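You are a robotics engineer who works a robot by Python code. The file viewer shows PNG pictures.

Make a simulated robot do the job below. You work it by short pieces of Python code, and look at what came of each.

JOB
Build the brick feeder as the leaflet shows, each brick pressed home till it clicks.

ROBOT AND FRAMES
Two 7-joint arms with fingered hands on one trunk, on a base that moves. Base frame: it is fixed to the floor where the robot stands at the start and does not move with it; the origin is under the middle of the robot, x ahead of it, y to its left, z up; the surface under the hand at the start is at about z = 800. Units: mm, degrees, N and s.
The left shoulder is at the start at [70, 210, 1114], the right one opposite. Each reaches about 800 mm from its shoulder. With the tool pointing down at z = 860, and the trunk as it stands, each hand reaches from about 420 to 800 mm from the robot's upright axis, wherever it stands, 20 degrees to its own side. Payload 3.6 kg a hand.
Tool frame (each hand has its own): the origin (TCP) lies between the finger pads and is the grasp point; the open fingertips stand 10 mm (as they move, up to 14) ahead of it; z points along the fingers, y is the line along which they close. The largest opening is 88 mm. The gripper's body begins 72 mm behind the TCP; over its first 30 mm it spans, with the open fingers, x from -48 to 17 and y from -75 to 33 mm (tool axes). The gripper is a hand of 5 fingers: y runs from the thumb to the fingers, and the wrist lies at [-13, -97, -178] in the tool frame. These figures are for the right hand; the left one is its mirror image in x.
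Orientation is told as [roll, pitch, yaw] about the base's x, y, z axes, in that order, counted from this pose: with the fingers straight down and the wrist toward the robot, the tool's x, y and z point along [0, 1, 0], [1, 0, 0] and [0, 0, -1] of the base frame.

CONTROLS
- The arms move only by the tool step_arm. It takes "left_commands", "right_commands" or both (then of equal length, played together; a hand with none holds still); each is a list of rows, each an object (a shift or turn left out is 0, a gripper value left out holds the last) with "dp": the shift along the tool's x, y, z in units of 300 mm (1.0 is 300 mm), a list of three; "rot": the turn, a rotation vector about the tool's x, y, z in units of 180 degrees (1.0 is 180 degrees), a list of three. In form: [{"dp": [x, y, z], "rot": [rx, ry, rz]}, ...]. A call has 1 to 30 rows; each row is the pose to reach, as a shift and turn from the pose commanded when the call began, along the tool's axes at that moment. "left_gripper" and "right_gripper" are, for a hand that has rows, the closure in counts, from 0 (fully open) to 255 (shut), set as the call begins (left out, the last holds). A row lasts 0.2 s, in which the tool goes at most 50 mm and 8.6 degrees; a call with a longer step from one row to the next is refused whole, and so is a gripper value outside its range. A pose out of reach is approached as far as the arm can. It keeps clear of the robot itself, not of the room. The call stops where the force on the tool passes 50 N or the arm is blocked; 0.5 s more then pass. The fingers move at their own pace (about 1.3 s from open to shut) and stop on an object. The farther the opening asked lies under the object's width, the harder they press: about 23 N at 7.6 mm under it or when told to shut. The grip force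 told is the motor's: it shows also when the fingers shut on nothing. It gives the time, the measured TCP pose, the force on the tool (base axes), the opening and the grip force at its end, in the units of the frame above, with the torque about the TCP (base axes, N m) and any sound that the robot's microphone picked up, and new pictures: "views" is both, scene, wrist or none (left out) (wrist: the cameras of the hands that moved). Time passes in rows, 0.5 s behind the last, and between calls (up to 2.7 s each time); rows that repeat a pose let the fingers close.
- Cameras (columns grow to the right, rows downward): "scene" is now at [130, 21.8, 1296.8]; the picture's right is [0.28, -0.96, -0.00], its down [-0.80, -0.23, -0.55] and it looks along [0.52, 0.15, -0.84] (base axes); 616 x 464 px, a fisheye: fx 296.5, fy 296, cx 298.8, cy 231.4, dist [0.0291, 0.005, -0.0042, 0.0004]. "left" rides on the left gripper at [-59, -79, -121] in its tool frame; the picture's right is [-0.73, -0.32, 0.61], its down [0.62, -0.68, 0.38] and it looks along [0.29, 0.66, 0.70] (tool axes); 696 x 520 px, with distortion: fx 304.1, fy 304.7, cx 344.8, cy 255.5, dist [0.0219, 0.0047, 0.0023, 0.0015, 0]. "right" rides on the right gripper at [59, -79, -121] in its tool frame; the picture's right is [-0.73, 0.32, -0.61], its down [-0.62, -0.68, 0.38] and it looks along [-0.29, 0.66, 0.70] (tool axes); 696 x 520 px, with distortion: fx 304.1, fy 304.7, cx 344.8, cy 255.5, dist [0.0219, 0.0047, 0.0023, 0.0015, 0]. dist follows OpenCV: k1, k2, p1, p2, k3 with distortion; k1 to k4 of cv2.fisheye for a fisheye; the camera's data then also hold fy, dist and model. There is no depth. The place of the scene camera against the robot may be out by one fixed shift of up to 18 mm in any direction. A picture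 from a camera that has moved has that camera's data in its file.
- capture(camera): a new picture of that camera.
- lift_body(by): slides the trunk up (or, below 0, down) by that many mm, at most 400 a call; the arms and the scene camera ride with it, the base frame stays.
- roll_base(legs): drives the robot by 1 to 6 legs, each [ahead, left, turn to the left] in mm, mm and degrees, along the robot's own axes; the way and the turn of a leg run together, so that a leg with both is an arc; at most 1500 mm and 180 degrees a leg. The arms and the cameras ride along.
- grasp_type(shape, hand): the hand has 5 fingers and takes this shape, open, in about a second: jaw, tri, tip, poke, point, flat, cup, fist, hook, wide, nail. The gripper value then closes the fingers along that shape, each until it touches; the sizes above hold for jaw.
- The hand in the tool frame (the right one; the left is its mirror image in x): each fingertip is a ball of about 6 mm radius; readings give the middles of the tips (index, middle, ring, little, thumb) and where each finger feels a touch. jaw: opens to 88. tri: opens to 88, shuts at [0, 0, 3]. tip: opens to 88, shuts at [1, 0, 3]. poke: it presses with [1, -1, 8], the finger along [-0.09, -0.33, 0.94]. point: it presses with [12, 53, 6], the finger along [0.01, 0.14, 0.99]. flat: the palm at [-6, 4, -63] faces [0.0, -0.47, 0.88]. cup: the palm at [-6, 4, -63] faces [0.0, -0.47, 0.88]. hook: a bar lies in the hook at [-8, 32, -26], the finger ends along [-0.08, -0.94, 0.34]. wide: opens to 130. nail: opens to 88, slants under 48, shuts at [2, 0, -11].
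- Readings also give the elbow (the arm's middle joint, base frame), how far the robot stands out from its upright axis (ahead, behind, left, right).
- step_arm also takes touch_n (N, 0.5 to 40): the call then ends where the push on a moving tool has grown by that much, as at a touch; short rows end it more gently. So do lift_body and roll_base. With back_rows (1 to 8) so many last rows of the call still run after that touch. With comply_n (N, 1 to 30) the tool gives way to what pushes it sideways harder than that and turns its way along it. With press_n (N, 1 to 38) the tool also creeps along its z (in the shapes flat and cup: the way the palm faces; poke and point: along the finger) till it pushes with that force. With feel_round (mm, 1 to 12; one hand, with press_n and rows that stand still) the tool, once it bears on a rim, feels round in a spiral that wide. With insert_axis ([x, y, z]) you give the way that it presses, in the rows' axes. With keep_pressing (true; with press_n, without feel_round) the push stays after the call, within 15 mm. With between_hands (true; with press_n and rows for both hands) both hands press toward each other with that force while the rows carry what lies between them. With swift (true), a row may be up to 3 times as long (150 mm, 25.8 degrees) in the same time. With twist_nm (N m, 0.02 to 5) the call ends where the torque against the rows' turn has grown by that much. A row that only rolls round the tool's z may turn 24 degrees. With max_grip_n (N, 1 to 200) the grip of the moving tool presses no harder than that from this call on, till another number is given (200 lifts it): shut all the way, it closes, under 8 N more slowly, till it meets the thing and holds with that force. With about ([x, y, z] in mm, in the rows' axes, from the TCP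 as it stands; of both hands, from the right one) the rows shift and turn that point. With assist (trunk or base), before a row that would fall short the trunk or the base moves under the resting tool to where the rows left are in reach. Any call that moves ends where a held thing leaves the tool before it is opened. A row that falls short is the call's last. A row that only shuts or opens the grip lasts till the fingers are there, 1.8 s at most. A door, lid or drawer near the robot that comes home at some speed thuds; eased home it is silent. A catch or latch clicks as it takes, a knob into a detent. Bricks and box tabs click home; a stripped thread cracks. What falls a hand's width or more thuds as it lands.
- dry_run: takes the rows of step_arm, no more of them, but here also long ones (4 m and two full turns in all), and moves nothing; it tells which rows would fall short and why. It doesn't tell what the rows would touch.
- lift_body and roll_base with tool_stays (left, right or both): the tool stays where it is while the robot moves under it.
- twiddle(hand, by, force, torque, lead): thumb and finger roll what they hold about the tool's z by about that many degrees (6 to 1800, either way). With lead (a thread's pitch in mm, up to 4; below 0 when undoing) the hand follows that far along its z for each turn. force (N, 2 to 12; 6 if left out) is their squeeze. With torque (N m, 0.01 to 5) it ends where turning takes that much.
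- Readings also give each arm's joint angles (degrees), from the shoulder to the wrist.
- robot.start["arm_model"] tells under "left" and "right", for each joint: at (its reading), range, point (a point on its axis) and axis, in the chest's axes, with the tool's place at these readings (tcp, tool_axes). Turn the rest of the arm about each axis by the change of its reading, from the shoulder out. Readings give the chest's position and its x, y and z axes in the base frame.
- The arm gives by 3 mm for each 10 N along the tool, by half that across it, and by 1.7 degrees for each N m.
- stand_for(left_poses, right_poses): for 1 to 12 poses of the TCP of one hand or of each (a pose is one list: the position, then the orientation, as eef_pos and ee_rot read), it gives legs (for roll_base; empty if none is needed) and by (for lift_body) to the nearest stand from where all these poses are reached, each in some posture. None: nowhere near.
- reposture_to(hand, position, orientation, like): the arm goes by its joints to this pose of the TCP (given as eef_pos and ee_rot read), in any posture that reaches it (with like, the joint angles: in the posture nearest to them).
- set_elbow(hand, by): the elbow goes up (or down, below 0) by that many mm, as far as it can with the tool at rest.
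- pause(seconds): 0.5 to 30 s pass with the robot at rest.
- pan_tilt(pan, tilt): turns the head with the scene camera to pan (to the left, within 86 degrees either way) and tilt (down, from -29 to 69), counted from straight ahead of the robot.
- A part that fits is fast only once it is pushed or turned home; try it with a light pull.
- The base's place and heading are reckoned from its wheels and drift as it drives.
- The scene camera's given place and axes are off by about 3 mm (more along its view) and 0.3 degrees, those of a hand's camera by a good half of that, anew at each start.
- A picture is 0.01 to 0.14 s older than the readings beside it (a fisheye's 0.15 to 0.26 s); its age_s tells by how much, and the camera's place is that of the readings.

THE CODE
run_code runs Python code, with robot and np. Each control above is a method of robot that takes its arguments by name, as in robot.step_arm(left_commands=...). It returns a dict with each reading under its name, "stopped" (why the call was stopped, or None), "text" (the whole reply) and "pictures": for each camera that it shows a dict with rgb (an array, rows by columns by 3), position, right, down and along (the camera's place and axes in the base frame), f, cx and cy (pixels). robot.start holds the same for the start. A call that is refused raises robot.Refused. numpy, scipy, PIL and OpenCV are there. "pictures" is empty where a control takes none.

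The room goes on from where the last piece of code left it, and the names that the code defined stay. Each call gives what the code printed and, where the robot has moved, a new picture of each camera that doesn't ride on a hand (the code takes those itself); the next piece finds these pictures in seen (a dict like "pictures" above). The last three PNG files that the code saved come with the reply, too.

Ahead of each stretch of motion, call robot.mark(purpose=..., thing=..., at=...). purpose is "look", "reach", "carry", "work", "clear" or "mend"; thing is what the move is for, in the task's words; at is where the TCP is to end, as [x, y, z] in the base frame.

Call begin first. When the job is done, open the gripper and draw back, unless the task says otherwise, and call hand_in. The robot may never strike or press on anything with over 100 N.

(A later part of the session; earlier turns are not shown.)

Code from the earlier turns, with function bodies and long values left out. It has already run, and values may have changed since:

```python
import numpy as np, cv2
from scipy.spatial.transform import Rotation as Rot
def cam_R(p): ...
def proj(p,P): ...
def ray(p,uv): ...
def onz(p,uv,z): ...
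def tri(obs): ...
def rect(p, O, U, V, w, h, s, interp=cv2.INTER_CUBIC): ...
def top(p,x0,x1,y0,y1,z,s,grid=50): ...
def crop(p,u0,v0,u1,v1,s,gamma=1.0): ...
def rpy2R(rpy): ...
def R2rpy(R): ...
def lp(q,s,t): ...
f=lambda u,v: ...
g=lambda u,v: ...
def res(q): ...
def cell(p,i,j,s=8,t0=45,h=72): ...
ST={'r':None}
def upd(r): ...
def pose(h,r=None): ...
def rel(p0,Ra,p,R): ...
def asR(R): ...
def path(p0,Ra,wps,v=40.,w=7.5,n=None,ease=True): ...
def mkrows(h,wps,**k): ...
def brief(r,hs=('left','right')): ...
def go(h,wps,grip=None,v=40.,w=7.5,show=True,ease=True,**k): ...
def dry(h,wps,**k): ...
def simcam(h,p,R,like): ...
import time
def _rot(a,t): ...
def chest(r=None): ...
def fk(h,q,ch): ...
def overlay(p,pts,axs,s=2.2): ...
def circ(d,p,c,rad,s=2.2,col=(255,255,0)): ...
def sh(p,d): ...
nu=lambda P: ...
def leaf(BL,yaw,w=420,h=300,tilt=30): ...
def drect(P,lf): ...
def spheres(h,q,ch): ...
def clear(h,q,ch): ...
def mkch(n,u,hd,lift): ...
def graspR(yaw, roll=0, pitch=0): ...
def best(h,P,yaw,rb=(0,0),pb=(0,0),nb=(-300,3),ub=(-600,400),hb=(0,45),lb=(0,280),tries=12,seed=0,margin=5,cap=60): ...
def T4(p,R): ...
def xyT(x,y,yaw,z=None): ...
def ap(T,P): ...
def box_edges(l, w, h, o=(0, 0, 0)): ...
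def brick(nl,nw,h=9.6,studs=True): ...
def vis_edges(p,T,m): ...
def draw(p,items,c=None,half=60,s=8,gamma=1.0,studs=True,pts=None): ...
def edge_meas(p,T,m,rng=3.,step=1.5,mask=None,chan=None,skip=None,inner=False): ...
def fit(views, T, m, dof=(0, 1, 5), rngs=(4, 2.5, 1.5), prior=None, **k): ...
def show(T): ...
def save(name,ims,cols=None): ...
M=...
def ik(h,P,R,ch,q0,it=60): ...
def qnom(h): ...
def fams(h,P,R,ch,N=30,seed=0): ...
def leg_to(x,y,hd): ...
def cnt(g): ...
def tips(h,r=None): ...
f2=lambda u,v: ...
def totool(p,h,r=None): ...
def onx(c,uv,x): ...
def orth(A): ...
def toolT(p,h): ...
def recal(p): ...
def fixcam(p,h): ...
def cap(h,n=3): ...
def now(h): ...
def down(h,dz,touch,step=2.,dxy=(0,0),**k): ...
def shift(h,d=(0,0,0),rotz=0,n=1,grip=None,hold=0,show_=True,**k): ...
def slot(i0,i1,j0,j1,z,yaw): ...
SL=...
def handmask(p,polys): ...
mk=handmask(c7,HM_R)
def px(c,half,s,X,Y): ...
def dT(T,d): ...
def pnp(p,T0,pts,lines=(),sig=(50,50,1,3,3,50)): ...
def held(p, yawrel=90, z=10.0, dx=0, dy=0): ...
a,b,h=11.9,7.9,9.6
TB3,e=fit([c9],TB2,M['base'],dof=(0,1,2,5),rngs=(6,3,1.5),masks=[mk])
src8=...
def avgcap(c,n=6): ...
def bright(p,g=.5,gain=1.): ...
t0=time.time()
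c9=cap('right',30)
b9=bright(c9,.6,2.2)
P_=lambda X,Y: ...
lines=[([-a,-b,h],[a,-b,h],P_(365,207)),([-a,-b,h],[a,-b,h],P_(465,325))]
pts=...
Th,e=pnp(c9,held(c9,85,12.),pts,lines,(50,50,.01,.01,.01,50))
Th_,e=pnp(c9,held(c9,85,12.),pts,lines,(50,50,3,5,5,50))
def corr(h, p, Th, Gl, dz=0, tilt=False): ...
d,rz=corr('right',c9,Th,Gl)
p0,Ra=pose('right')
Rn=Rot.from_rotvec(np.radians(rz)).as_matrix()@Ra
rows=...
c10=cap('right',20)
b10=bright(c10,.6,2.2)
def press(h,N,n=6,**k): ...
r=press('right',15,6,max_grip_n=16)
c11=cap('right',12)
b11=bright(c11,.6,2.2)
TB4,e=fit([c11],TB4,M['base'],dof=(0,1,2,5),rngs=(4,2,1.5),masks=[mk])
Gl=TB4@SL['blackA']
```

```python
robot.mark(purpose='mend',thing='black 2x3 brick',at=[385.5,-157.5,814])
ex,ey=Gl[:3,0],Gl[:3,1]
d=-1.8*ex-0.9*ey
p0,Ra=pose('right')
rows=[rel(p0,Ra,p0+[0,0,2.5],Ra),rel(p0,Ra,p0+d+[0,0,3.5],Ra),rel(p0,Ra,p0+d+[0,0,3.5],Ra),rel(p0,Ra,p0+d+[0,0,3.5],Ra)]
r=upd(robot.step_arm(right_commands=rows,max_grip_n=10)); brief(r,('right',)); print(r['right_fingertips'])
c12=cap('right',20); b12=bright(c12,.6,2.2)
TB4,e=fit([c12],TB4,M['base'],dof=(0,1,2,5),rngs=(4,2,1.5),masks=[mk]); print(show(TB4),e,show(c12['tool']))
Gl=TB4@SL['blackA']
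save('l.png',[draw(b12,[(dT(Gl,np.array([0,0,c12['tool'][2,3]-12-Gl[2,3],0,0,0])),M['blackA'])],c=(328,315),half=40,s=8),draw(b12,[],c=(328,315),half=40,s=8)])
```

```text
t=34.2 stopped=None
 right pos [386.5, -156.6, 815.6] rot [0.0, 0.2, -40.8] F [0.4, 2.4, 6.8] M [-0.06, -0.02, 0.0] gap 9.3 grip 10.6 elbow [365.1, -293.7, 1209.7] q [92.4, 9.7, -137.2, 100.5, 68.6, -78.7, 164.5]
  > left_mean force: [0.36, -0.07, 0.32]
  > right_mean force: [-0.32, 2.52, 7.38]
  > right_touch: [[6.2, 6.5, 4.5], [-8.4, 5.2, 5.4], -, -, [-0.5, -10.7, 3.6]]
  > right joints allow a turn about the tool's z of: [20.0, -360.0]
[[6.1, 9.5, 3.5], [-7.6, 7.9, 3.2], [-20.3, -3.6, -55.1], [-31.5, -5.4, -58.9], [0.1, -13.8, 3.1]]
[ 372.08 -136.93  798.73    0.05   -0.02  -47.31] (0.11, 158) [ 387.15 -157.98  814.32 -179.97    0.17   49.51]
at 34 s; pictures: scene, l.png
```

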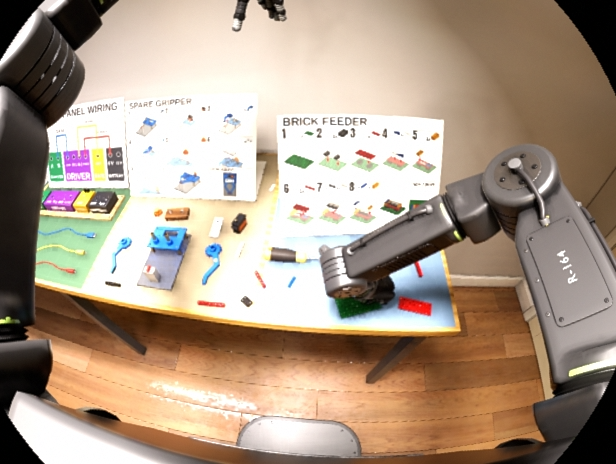

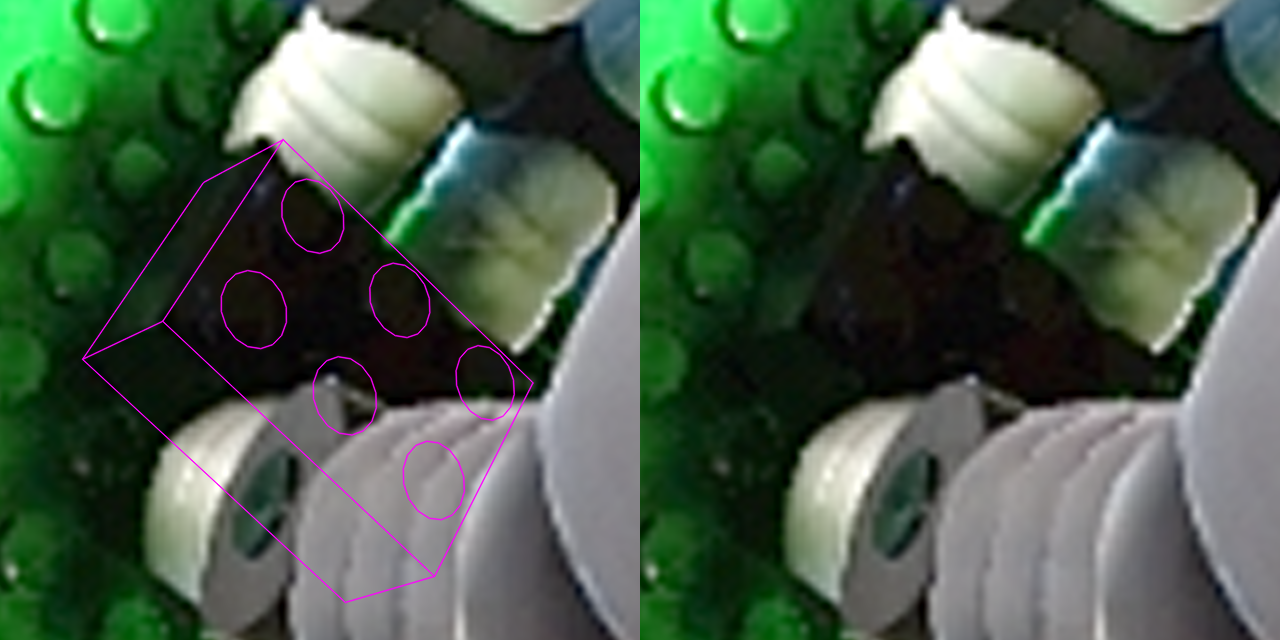

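```python
r=shift('right',(0,0,5),n=2,hold=1); print(r['right_fingertips'])
c13=cap('right',24); b13=bright(c13,.6,2.2)
TB4,e=fit([c13],TB4,M['base'],dof=(0,1,2,5),rngs=(4,2,1.5),masks=[mk]); print(show(TB4),e,show(c13['tool']))
Gl=TB4@SL['blackA']
save('l.png',[draw(b13,[(dT(Gl,np.array([0,0,c13['tool'][2,3]-11-Gl[2,3],0,0,0])),M['blackA'])],c=(328,315),half=40,s=8),draw(b13,[],c=(328,315),half=40,s=8)])
```

```text
t=35.3 stopped=None
 right pos [385.1, -159.4, 816.8] rot [-0.1, 0.3, -40.8] F [-0.9, 0.7, 0.3] M [0.02, 0.02, 0.01] gap 9.3 grip 10.0 elbow [363.8, -298.3, 1208.7] q [92.8, 10.0, -137.0, 101.3, 68.7, -79.0, 164.7]
  > right_touch: [[7.1, 6.1, 2.8], [-6.9, 7.1, 4.1], -, -, [-0.2, -9.9, 3.0]]
  > right joints allow a turn about the tool's z of: [20.0, -130.0]
[[6.8, 9.7, 3.2], [-6.6, 10.3, 3.5], [-20.3, -3.6, -55.1], [-31.5, -5.4, -58.9], [0.7, -13.0, 1.4]]
[ 372.18 -137.13  798.77    0.05   -0.02  -47.37] (0.13, 146) [ 386.8  -159.94  816.52 -179.88    0.19   49.41]
at 35 s; pictures: scene, l.png
```

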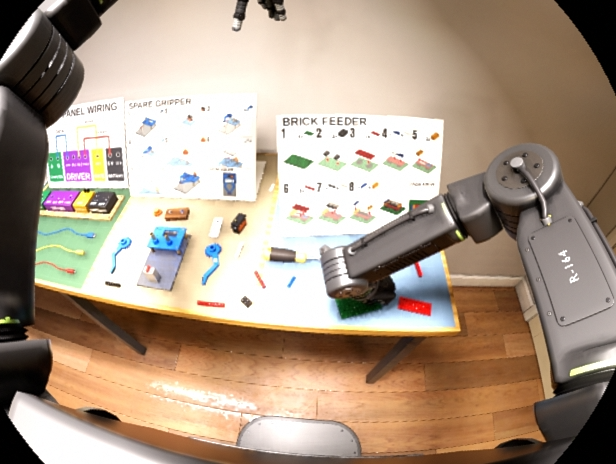

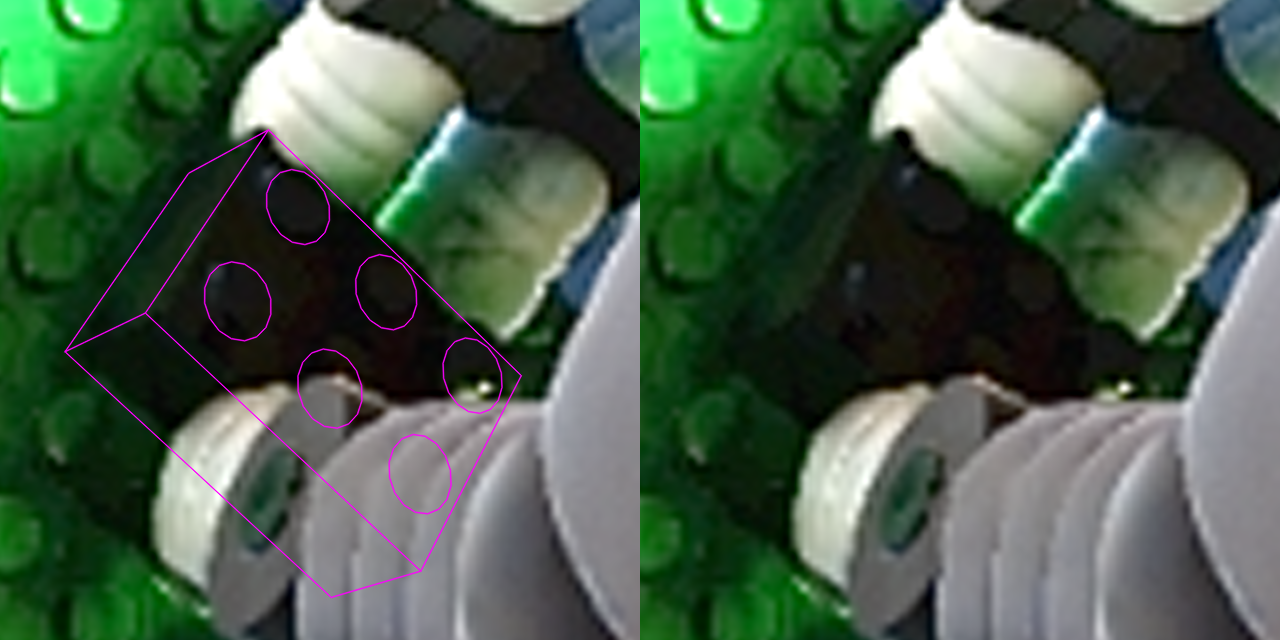

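```python
pts=[([a,-b,h],P_(260,130)),([a,b,h],P_(160,322)),([a,b,0],P_(87,358)),([8,-4,11.3],P_(297,203)),([8,4,11.3],P_(247,298)),([0,-4,11.3],P_(393,285))]
lines=[([a,b,0],[-a,b,0],P_(170,425))]
Th,e=pnp(c13,held(c13,85,11.5),pts,lines,(50,50,.01,.01,.01,50)); print(show(Th),e,show(Gl))
Th_,e=pnp(c13,held(c13,85,11.5),pts,lines,(50,50,3,5,5,50)); print(show(Th_),e)
d,rz=corr('right',c13,Th,Gl); print(d,rz)
p0,Ra=pose('right'); Rn=Rot.from_rotvec(np.radians(rz)).as_matrix()@Ra
rows=[rel(p0,Ra,p0+d+[0,0,.5],Rn),rel(p0,Ra,p0+d+[0,0,.5],Rn)]+[rel(p0,Ra,p0+d-[0,0,0.6*k],Rn) for k in range(1,10)]
robot.mark(purpose='carry',thing='black 2x3 brick',at=[385.5,-157.5,814])
r=upd(robot.step_arm(right_commands=rows,touch_n=2.5)); brief(r,('right',)); print(r['right_fingertips'])
c14=cap('right',16); b14=bright(c14,.6,2.2)
TB4,e=fit([c14],TB4,M['base'],dof=(0,1,2,5),rngs=(4,2,1.5),masks=[mk]); print(show(TB4),e,show(c14['tool']))
Gl=TB4@SL['blackA']
save('l.png',[draw(b14,[(dT(Gl,np.array([0,0,1.,0,0,0])),M['blackA'])],c=(328,315),half=40,s=8),draw(b14,[],c=(328,315),half=40,s=8)])
```

```text
[ 386.11 -158.95  805.02    0.      0.     47.51] [ 0.7 -0.5 -0.1  0.  -1.   0.3  0.5 -0.1  0.3  0.5  0.  -0.8 -0.6] [ 385.49 -157.5   801.97   -0.02   -0.05   42.63]
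[ 386.43 -161.33  802.15   -0.02    2.04   46.73] [ 0.6  0.1 -0.2 -0.2 -0.3  0.3  0.3  0.1  0.1  0.4 -0.3 -0.8 -0.2]
[-0.71  1.4   0.  ] [ 0.    0.   -4.88]
t=37.8 stopped=stopped in row 10 (right hand): the force on the tool changed by as much as was asked; the commanded pose now lies on the row's line, as far along as the tool got
 right pos [384.3, -157.0, 814.1] rot [-0.2, 0.1, -45.3] F [0.3, -0.8, 0.2] M [0.01, 0.0, -0.02] gap 9.7 grip 9.6 elbow [363.6, -295.2, 1203.8] q [91.5, 9.7, -135.5, 99.0, 71.5, -80.6, 166.2]
  > right_touch: [[6.8, 5.7, 3.2], [-7.9, 5.9, 4.1], -, -, [0.1, -9.4, 1.8]]
  > right joints allow a turn about the tool's z of: [10.0, -360.0]
  > stopped in row 10 (right hand): the force on the tool changed by as much as was asked; the commanded pose now lies on the row's line, as far along as the tool got
[[6.8, 9.7, 3.2], [-7.4, 8.8, 3.4], [-20.3, -3.6, -55.1], [-31.5, -5.4, -58.9], [0.7, -13.0, 1.4]]
[ 372.11 -137.52  797.98    0.05   -0.02  -47.3 ] (0.1, 145) [ 385.82 -158.01  814.46 -179.94    0.24   44.73]
at 38 s; pictures: scene, l.png
```

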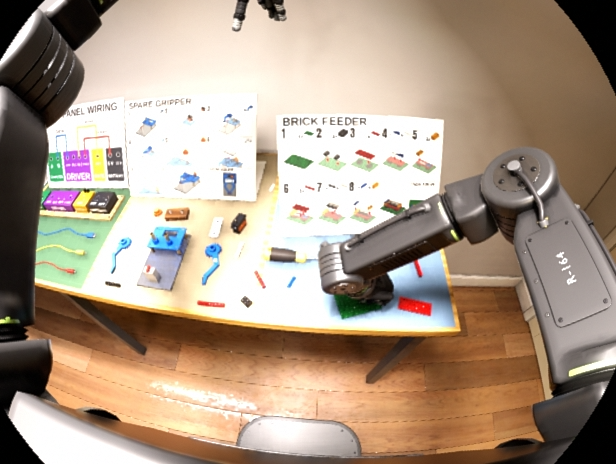

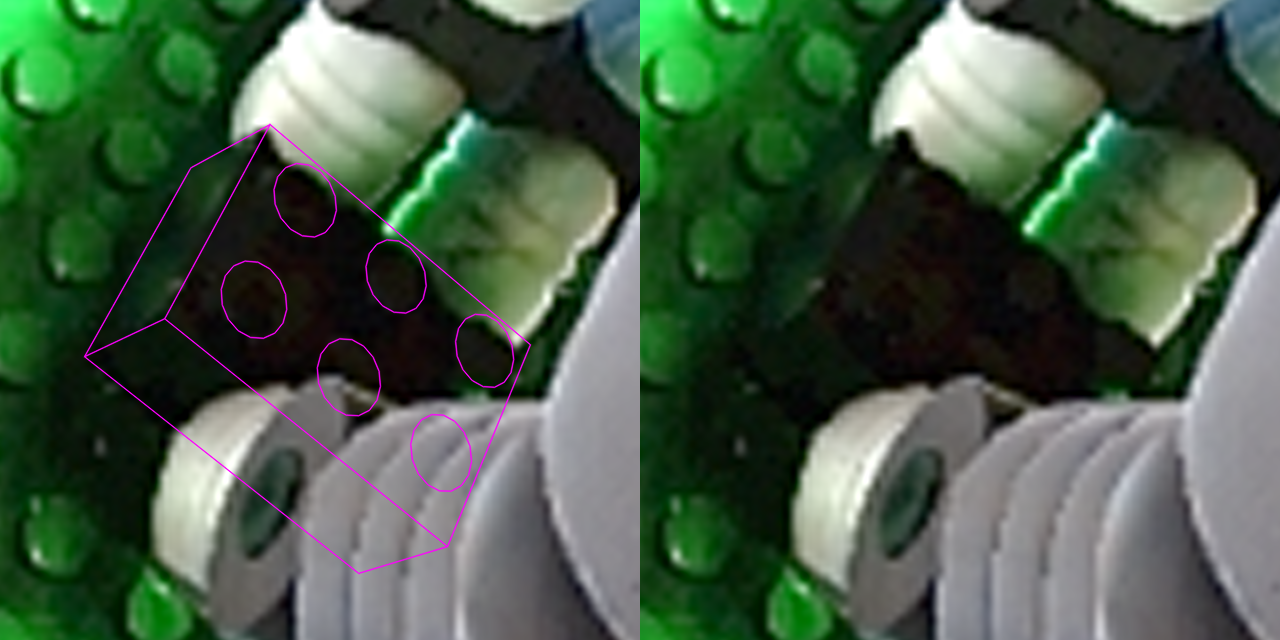

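```python
robot.mark(purpose='work',thing='black 2x3 brick',at=[385.5,-157.5,822])
p0,Ra=pose('right')
rows=[{'dp':[0,0,0]}]*2+[rel(p0,Ra,p0+[0,0,z],Ra) for z in (4,10,14)]
r=upd(robot.step_arm(right_commands=rows,right_gripper=cnt(24))); brief(r,('right',)); print(r['right_fingertips'])
c15=cap('right',16); b15=bright(c15,.6,2.2)
TB4,e=fit([c15],TB4,M['base'],dof=(0,1,2,5),rngs=(4,2,1.5),masks=[mk]); print(show(TB4),e,show(c15['tool']))
Gl=TB4@SL['blackA']
save('l.png',[draw(b15,[(dT(Gl,np.array([0,0,1.7,0,0,0])),M['blackA'])],c=(315,320),half=40,s=8),draw(b15,[],c=(315,320),half=40,s=8)])
```

```text
t=40.1 stopped=None
 right pos [384.5, -157.1, 828.8] rot [-0.2, 0.1, -45.3] F [0.5, -0.9, -0.9] M [-0.03, -0.01, 0.04] gap 24.6 grip 0.0 elbow [367.6, -298.8, 1212.6] q [93.2, 10.6, -134.7, 100.8, 72.3, -81.6, 166.0]
  > right joints allow a turn about the tool's z of: [10.0, -130.0]
[[7.6, 17.5, 2.3], [-7.1, 17.9, 2.9], [-21.3, -6.1, -46.2], [-31.5, -7.5, -51.8], [0.3, -18.6, 2.5]]
[ 372.58 -136.58  798.31    0.05   -0.02  -46.94] (0.14, 137) [ 386.26 -156.92  828.15 -179.91    0.27   44.69]
at 40 s; pictures: scene, l.png
```

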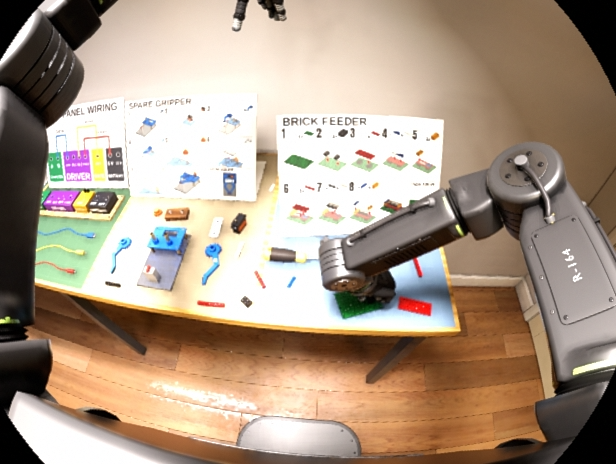

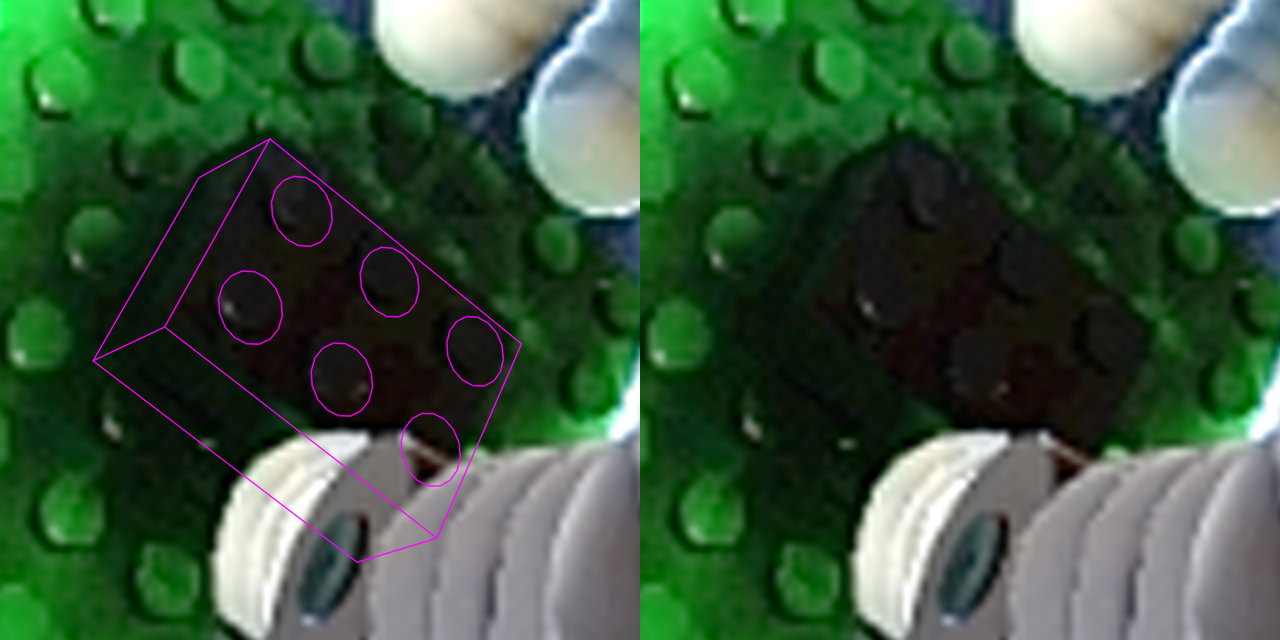

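```python
r=shift('right',(0,0,0.5),grip=cnt(1),hold=1,max_grip_n=5); print(r['right_fingertips'])
r=press('right',20,12)
c16=cap('right',12); b16=bright(c16,.6,2.2)
TB4,e=fit([c16],TB4,M['base'],dof=(0,1,2,5),rngs=(4,2,1.5),masks=[mk]); print(show(TB4),e,show(c16['tool']))
Gl=TB4@SL['blackA']
save('l.png',[draw(b16,[(Gl,M['blackA'])],c=(315,320),half=40,s=8),draw(b16,[],c=(315,320),half=40,s=8)])
```

```text
t=42.0 stopped=None
 right pos [384.4, -156.9, 829.2] rot [-0.2, 0.1, -45.3] F [-0.2, 0.4, -0.1] M [0.0, 0.03, 0.0] gap 0.0 grip 4.9 elbow [367.6, -298.8, 1212.6] q [93.3, 10.5, -134.6, 100.9, 72.3, -81.7, 166.0]
  > right joints allow a turn about the tool's z of: [10.0, -130.0]
[[7.4, 0.2, 2.7], [-6.4, 2.0, 3.6], [-21.1, -6.0, -49.3], [-30.1, -6.7, -53.2], [-0.6, -4.9, 2.7]]
t=44.5 stopped=None
 right pos [384.8, -156.7, 825.3] rot [0.2, -0.2, -45.4] F [1.0, -2.7, 20.0] M [0.02, -0.1, -0.02] gap 0.0 grip 5.5 elbow [368.0, -297.8, 1207.9] q [92.3, 10.3, -134.7, 99.7, 71.6, -81.7, 165.9]
  > left_mean force: [-0.02, -0.17, 0.01]
  > right_mean force: [0.42, -2.33, 17.43]
  > right_touch: [[4.9, 3.3, 8.3], -, -, -, -]
  > right joints allow a turn about the tool's z of: [10.0, -130.0]
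[[7.4, 0.2, 2.7], [-7.6, 1.4, 3.6], [-20.8, -6.3, -49.5], [-30.4, -5.6, -55.8], [-0.6, -4.9, 2.7]]
[ 372.2  -138.18  799.22    0.05   -0.02  -46.98] (0.12, 139) [ 386.71 -158.43  825.43  179.83   -0.01   44.53]
at 45 s; pictures: scene, l.png
```

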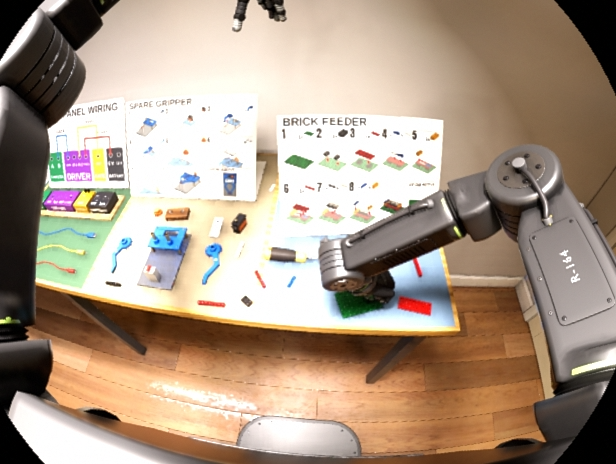

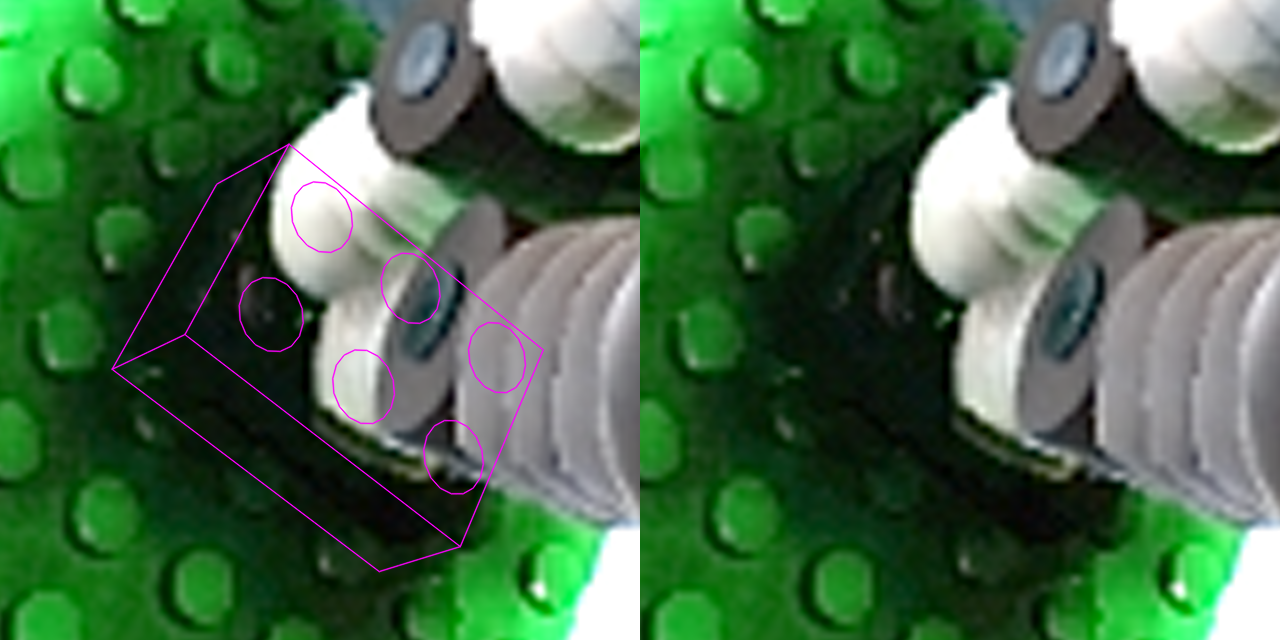

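```python
r=press('right',25,6,feel_round=2.5)
c17=cap('right',12); b17=bright(c17,.6,2.2)
TB4,e=fit([c17],TB4,M['base'],dof=(0,1,2,5),rngs=(6,4,2,1.5),masks=[mk]); print(show(TB4),e,show(c17['tool']))
Gl=TB4@SL['blackA']
save('l.png',[draw(b17,[(Gl,M['blackA'])],c=(315,320),half=40,s=8),draw(b17,[],c=(315,320),half=40,s=8)])
```

```text
t=61.4 stopped=None
 right pos [383.0, -158.0, 824.8] rot [-2.1, 0.3, -44.6] F [-0.3, 0.9, 0.5] M [0.01, -0.01, -0.01] gap 0.0 grip 5.3 elbow [367.0, -297.2, 1206.5] q [92.1, 10.4, -134.2, 99.5, 72.9, -82.1, 163.4]
  > left_mean force: [0.07, 0.0, 0.03]
  > right_mean force: [0.0, -0.14, 6.87]
  > right joints allow a turn about the tool's z of: [30.0, -120.0]
  > the right tool went since the first touch: [-3.0, -0.8, -1.3]
[[8.2, 0.8, 3.1], [-7.8, 2.5, 2.7], [-20.3, -4.6, -51.8], [-31.0, -5.4, -56.7], [0.0, -4.5, 3.5]]
[ 371.01 -140.5   799.32    0.05   -0.02  -46.86] (0.12, 159) [ 382.24 -159.38  824.18 -179.73    2.36   45.42]
at 61 s; pictures: scene, l.png
```

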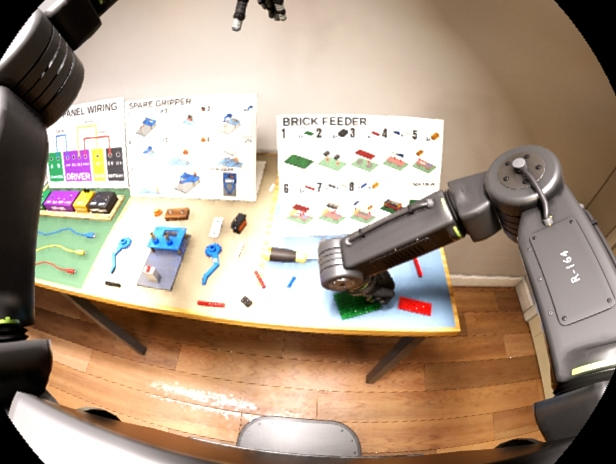

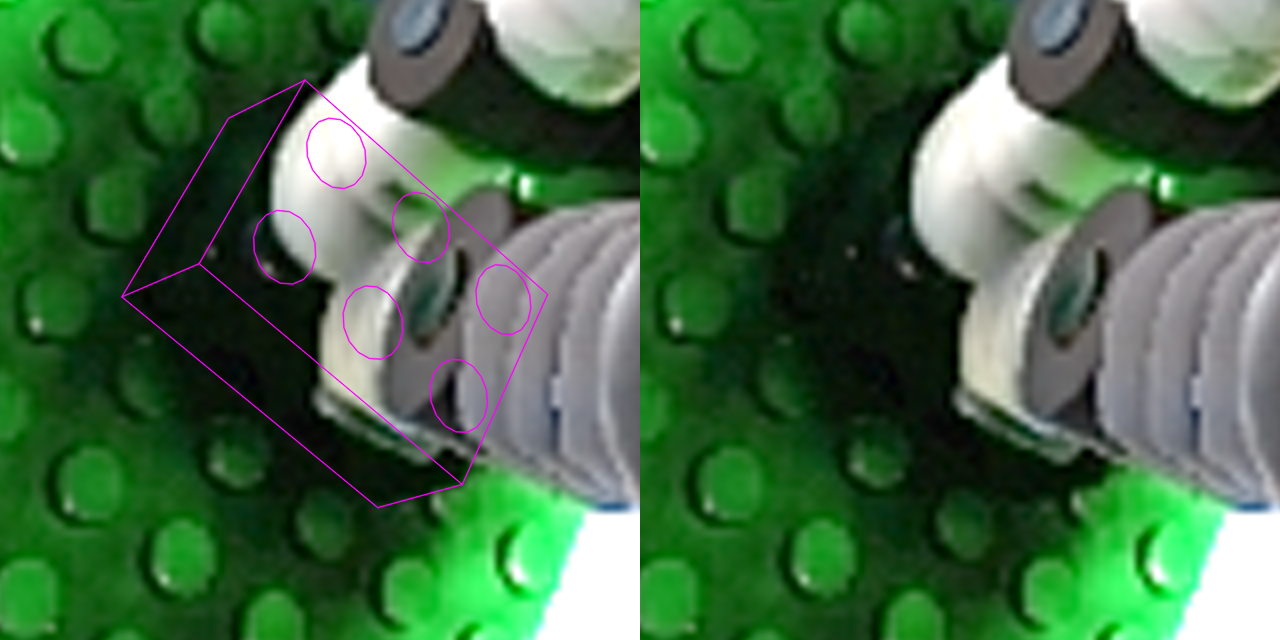

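```python
print([k for k in r.keys()])
robot.mark(purpose='look',thing='black 2x3 brick',at=[385,-160,845])
p0,Ra=pose('right')
r=go('right',[(p0+[1,-1,8],[0,0,-44.6]),(p0+[2,-2,24],[0,0,-44.6])],v=12)
c18=cap('right',24); b18=bright(c18,.6,2.2)
TB4,e=fit([c18],TB4,M['base'],dof=(0,1,2,5),rngs=(6,4,2,1.5),masks=[mk]); print(show(TB4),e,show(c18['tool']))
Gl=TB4@SL['blackA']; cc=proj(c18,Gl[:3,3]+[0,0,5])
save('l.png',[draw(b18,[(Gl,M['blackA'])],c=cc,half=36,s=9),draw(b18,[],c=cc,half=36,s=9)])
```

```text
['stopped', 'text', 'time', 'left_eef_pos', 'left_ee_rot', 'left_wrist_force', 'left_mean force', 'left_moment', 'left_finger_gap', 'left_grasp_force', 'left_shape', 'left_fingertips', 'left_joint angles', 'left_elbow', 'right_eef_pos', 'right_ee_rot', 'right_wrist_force', 'right_mean force', 'right_moment', 'right_finger_gap', 'right_grasp_force', 'right_shape', 'right_fingertips', 'right_joint angles', 'right_elbow', "right joints allow a turn about the tool's z of", 'the right tool went since the first touch', 'trunk travel left (down, up)', 'robot x, y, heading', 'stands out', 'chest position', 'chest axes', 'head pan, tilt', 'pictures']
t=63.1 stopped=None
 right pos [386.6, -160.5, 847.5] rot [-0.4, -0.3, -44.5] F [0.1, -0.7, -0.5] M [0.01, 0.02, -0.01] gap 0.0 grip 4.9 elbow [367.1, -300.4, 1232.1] q [96.8, 10.6, -135.7, 103.6, 74.1, -81.2, 165.8]
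  > right joints allow a turn about the tool's z of: [20.0, -120.0]
[ 372.76 -140.16  799.15    0.05   -0.02  -46.8 ] (0.1, 178) [ 386.42 -161.76  847.82  179.63    0.59   45.48]
at 64 s; pictures: scene, l.png
```

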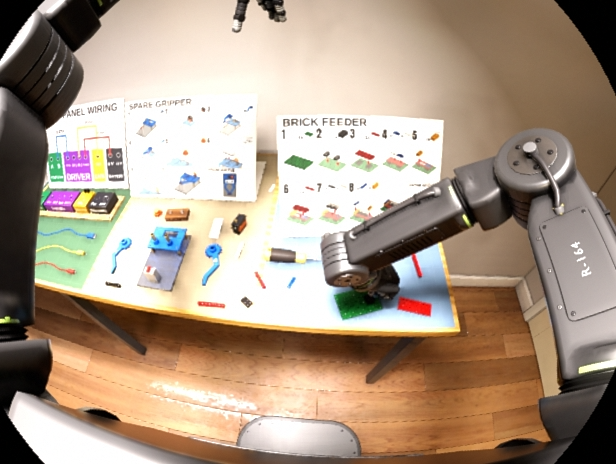

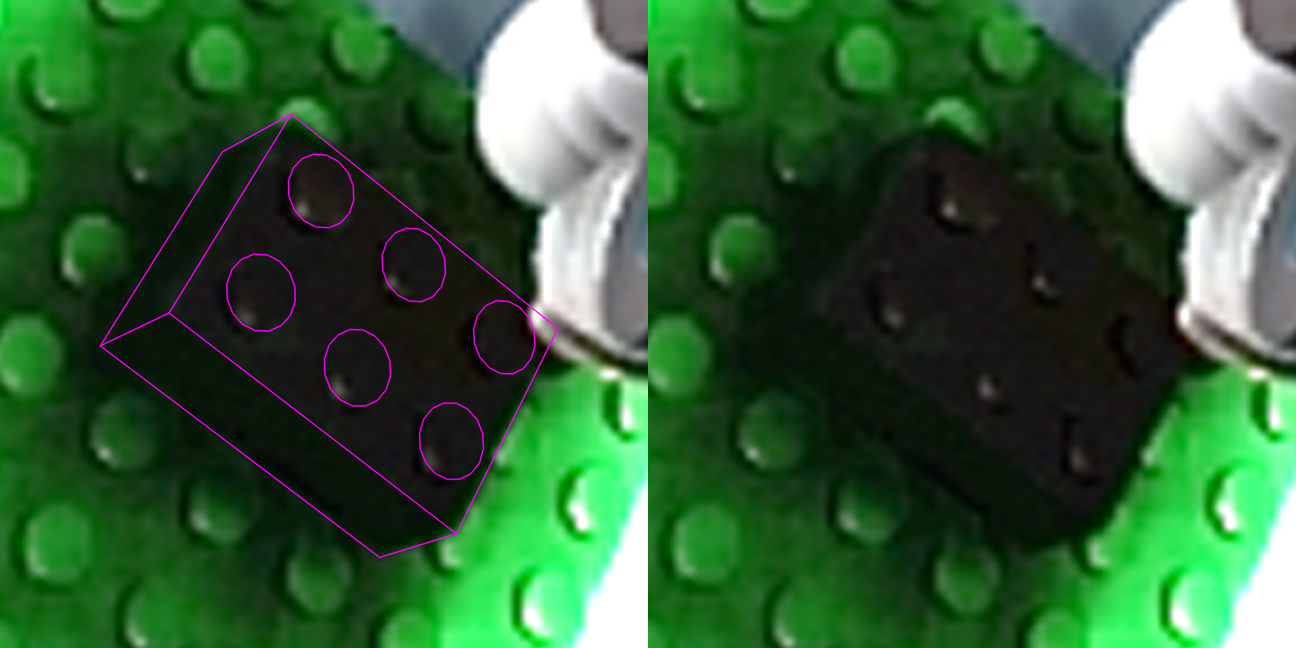

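```python
def brief(r,hs=('left','right')):
    s='t=%.1f stopped=%s'%(r['time'],r['stopped'])
    std=['eef_pos','ee_rot','wrist_force','moment','finger_gap','grasp_force','shape','fingertips','joint angles','elbow']
    for h in hs:
        s+='\n %s pos %s rot %s F %s M %s gap %s grip %s q %s\n   tips %s'%(h,r[h+'_eef_pos'],r[h+'_ee_rot'],r[h+'_wrist_force'],r[h+'_moment'],r[h+'_finger_gap'],r[h+'_grasp_force'],np.round(r[h+'_joint angles']).astype(int).tolist(),[r[h+'_fingertips'][i] for i in (0,1,4)])
    known=tuple(h+'_'+k for h in('left','right') for k in std)+('time','trunk travel','robot x','stands out','chest ','head pan','stopped in')+tuple(h+'_mean' for h in ('left','right') if h not in hs)
    for l in r['text'].split('\n'):
        if not l.startswith(known) and 'joints allow' not in l: s+='\n  > '+l
    print(s); LOG.append(r['text'])
LOG=[]
def press(h,N,n=6,**k):
    r=upd(robot.step_arm(**{h+'_commands':[{'dp':[0,0,0]}]*n},press_n=N,**k)); brief(r,(h,)); return r
robot.mark(purpose='work',thing='black 2x3 brick',at=[386,-160,824])
d=Gl[:3,3]-c18['tool'][:3,3]; print(d)
r=shift('right',(d[0],d[1],-19),n=3)
r=press('right',32,12)
```

```text
[ -0.15   1.37 -45.47]
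t=64.7 stopped=None
 right pos [383.5, -158.9, 829.7] rot [-0.4, -0.3, -44.5] F [-0.1, 0.2, 0.0] M [0.03, 0.01, 0.02] gap 0.0 grip 5.0 q [94, 10, -136, 101, 73, -81, 166]
   tips [[7.1, 0.8, 3.0], [-7.8, 2.5, 2.7], [-0.8, -4.1, 3.7]]
t=67.3 stopped=None
 right pos [384.1, -158.6, 823.3] rot [0.1, -0.6, -44.7] F [-0.8, -3.9, 30.9] M [0.01, -0.04, -0.06] gap 0.0 grip 4.9 q [93, 9, -136, 99, 72, -80, 166]
   tips [[6.2, -1.0, 2.8], [-7.0, 0.2, 3.2], [-0.2, -4.8, 3.0]]
  > right_mean force: [-0.19, -2.58, 24.69]
  > right_touch: [[5.4, 1.8, 6.7], -, -, -, -]
  > heard: click
at 67 s; pictures: scene
```

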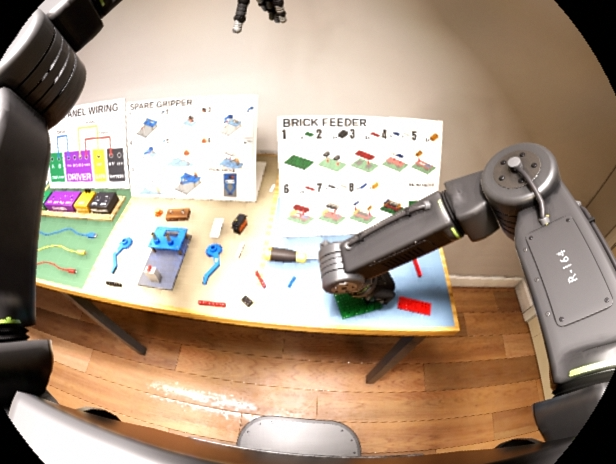

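```python
def pose(h,r=None,cmd=False):
    r=r or ST['r']; p=np.array(r[h+'_eef_pos'],float); R=rpy2R(r[h+'_ee_rot'])
    if cmd:
        F=np.array(r[h+'_wrist_force'],float)
        if np.linalg.norm(F)>3: p=p-R@((R.T@F)*[.15,.15,.36])
    return p,R
def mkrows(h,wps,**k):
    p0,Ra=pose(h,cmd=True); return [rel(p0,Ra,p,R) for p,R in path(p0,Ra,wps,**k)]
robot.mark(purpose='clear',thing='black 2x3 brick',at=[386,-160,848])
r=go('right',[([386,-160,848],[0,0,-44.6])],v=15)
c19=cap('right',16); b19=bright(c19,.6,2.2)
TB5,e=fit([c19],TB4,M['base'],dof=(0,1,2,5),rngs=(6,4,2,1.5),masks=[mk]); print(show(TB5),e,show(c19['tool']))
Gl=TB5@SL['blackA']; cc=proj(c19,Gl[:3,3]+[0,0,5])
save('l.png',[draw(b19,[(Gl,M['blackA']),(TB5,M['base'],(0,255,255))],c=cc,half=36,s=9),draw(b19,[],c=cc,half=36,s=9)])
robot.mark(purpose='reach',thing='red 4x10 plate',at=[418,-263,835])
r=upd(robot.grasp_type(shape='nail',hand='right')); print(r['right_fingertips'],r['right_finger_gap'])
r=go('right',[([400,-205,862],[0,0,-17]),([418,-263,835],[0,0,11.2])],grip=cnt(44))
c20=cap('right',4); r20=r
TP,e=fit([c20],xyT(418,-263,-78.8,799),M['plate'],dof=(0,1,2,5),rngs=(8,4,2,1.5),masks=[mk]); print(show(TP),e)
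save('s.png',[draw(c20,[(TP,M['plate'])],c=(310,330),half=110,s=5.5,gamma=.7,studs=False,pts=[(t,6) for t in ap(c20['tool'],r['right_fingertips'])])])
```

```text
t=68.8 stopped=None
 right pos [385.8, -160.6, 848.9] rot [-0.2, 0.2, -44.6] F [0.1, 0.1, 0.8] M [-0.02, -0.02, 0.0] gap 0.0 grip 4.9 q [96, 12, -135, 104, 73, -82, 165]
   tips [[7.7, 0.2, 3.1], [-6.8, 1.9, 3.4], [-0.2, -4.8, 3.0]]
[ 373.21 -139.84  798.62    0.05   -0.02  -46.77] (0.1, 177) [ 386.9  -162.05  847.63 -179.81    0.4    45.45]
[[1.7, 45.4, 2.7], [-7.4, -4.7, -37.2], [-20.0, -6.3, -47.3], [-30.6, -7.0, -51.8], [-0.2, -48.9, 2.2]] 81.8
t=72.7 stopped=None
 right pos [419.3, -263.0, 833.0] rot [0.2, 0.0, 11.2] F [-0.5, 0.0, -0.5] M [0.02, -0.03, 0.02] gap 44.3 grip 0.2 q [98, 47, -146, 123, 18, -60, 124]
   tips [[0.7, 28.0, -11.5], [-6.8, -2.9, -38.4], [0.6, -28.1, -11.5]]
[ 420.5  -261.77  797.71    0.      0.    -78.45] (0.07, 97)
at 73 s; pictures: scene, l.png, s.png
```

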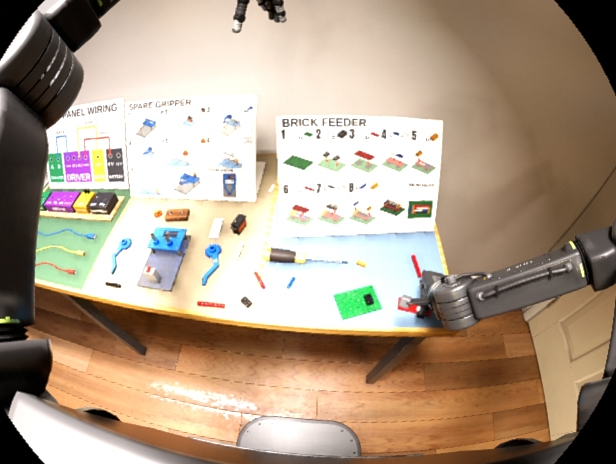

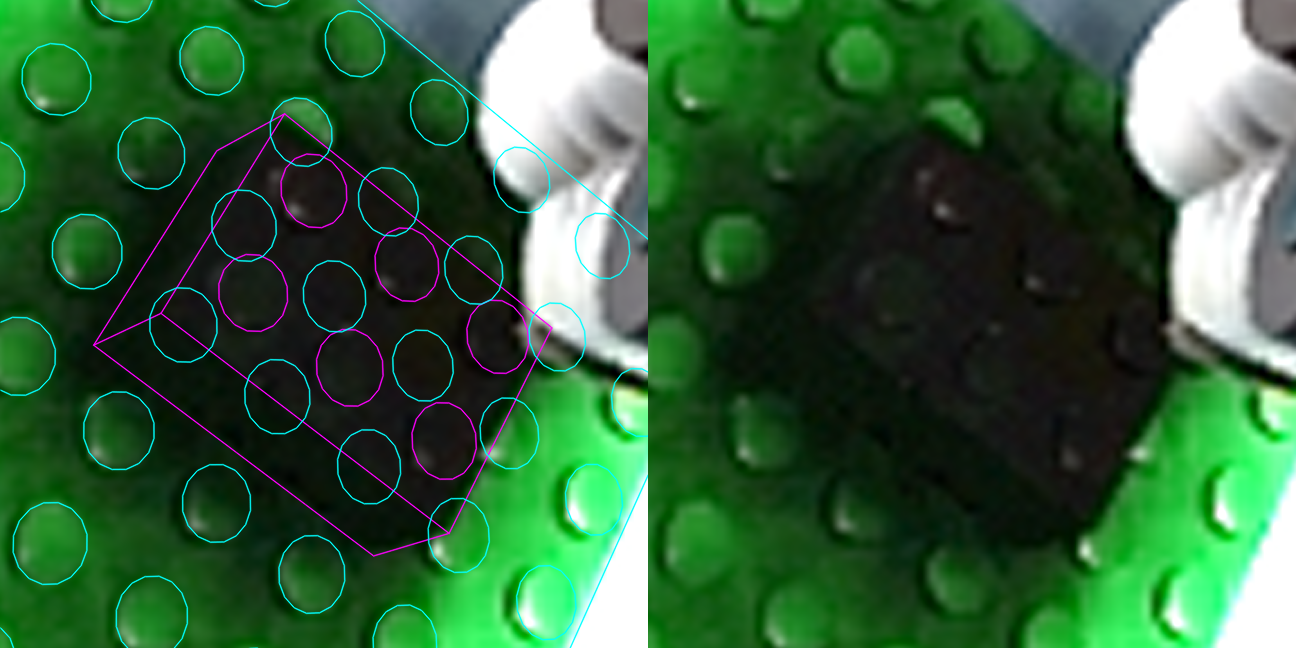

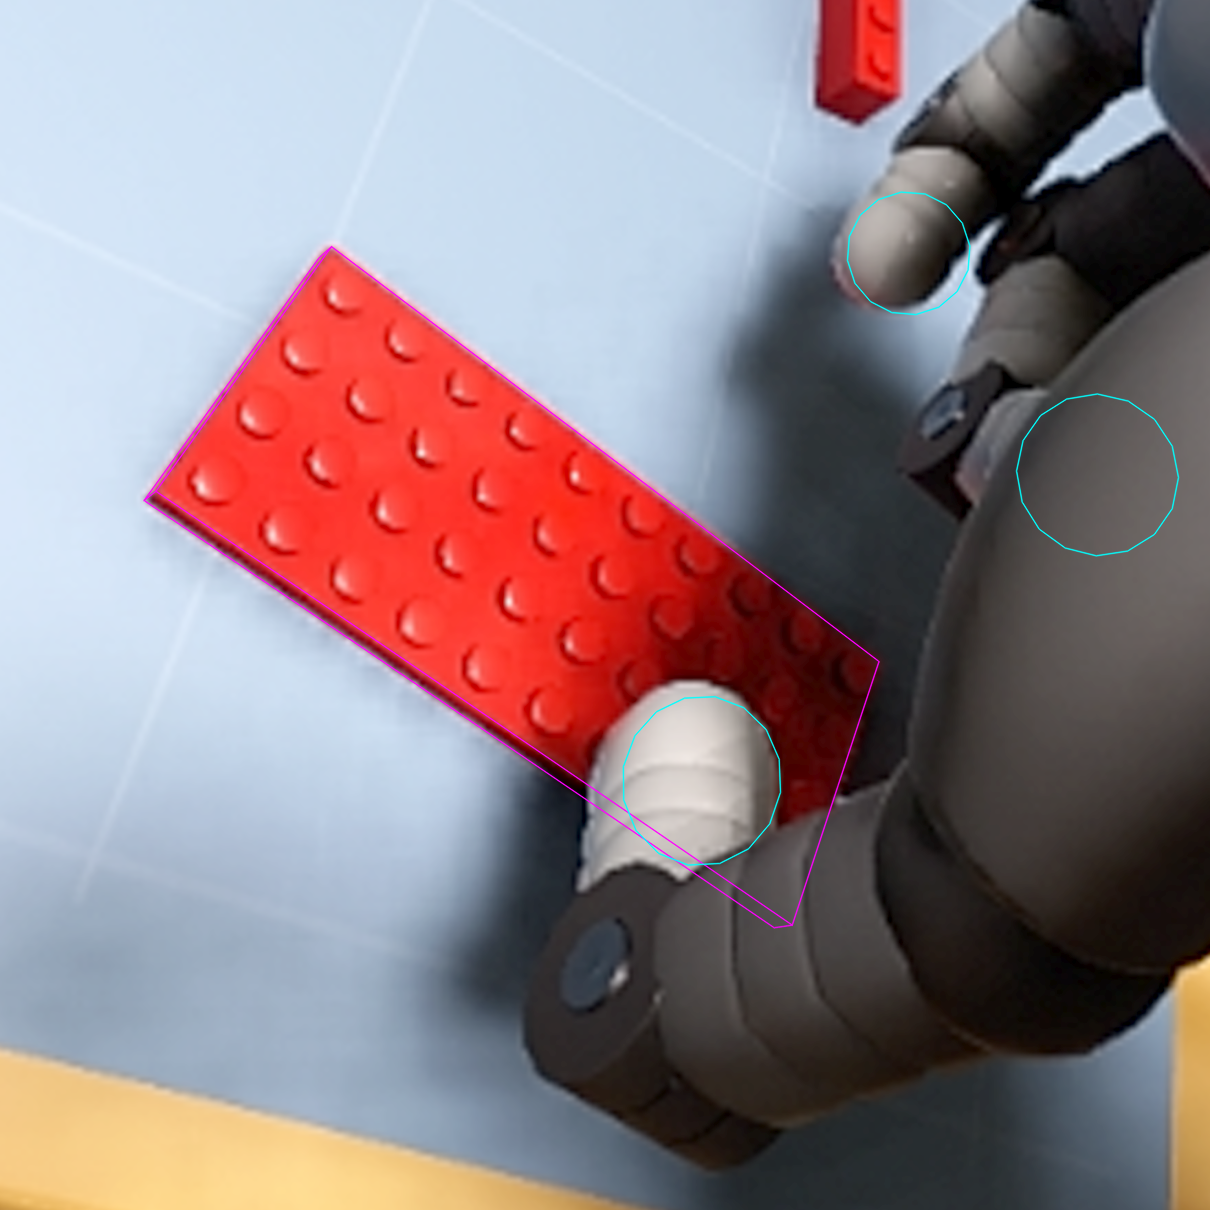

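```python
d=TP[:3,3]-c20['tool'][:3,3]; print(d)
p0,Ra=pose('right')
r=go('right',[(p0+[d[0],d[1]-.5,-16],[0,0,11.5]),(p0+[d[0],d[1]-.5,-31],[0,0,11.5])],v=14)
r=press('right',3,8)
c21=cap('right',3); print(show(c21['tool']))
TP1,e=fit([c21],TP,M['plate'],dof=(0,1,2,5),rngs=(6,3,1.5),masks=[mk]); print(show(TP1),e)
save('s.png',[draw(c21,[(TP1,M['plate'])],c=(330,310),half=110,s=5.5,gamma=.7,studs=False)])
```

```text
[  0.51   1.16 -35.38]
t=74.2 stopped=None
 right pos [419.1, -264.8, 802.7] rot [0.1, 0.3, 11.7] F [-0.1, -0.1, -0.2] M [0.01, -0.02, 0.0] gap 44.3 grip 0.1 q [88, 49, -138, 118, 15, -60, 120]
   tips [[0.7, 28.0, -11.5], [-6.8, -2.9, -38.4], [0.6, -28.1, -11.5]]
t=76.0 stopped=None
 right pos [418.0, -263.7, 795.9] rot [0.1, 0.2, 11.7] F [0.0, -1.2, 1.7] M [0.0, -0.04, 0.0] gap 44.4 grip 0.0 q [86, 49, -138, 118, 14, -60, 121]
   tips [[0.7, 28.0, -11.5], [-6.8, -2.9, -38.4], [0.6, -28.1, -11.5]]
  > right_mean force: [0.0, -0.12, -0.02]
  > right_touch: [[3.5, 26.0, -3.9], -, -, -, [-2.5, -24.4, -4.3]]
[ 420.92 -262.67  795.33 -179.88   -0.    101.79]
[ 420.97 -261.99  797.72    0.      0.    -78.28] (0.05, 52)
at 76 s; pictures: scene, s.png
```

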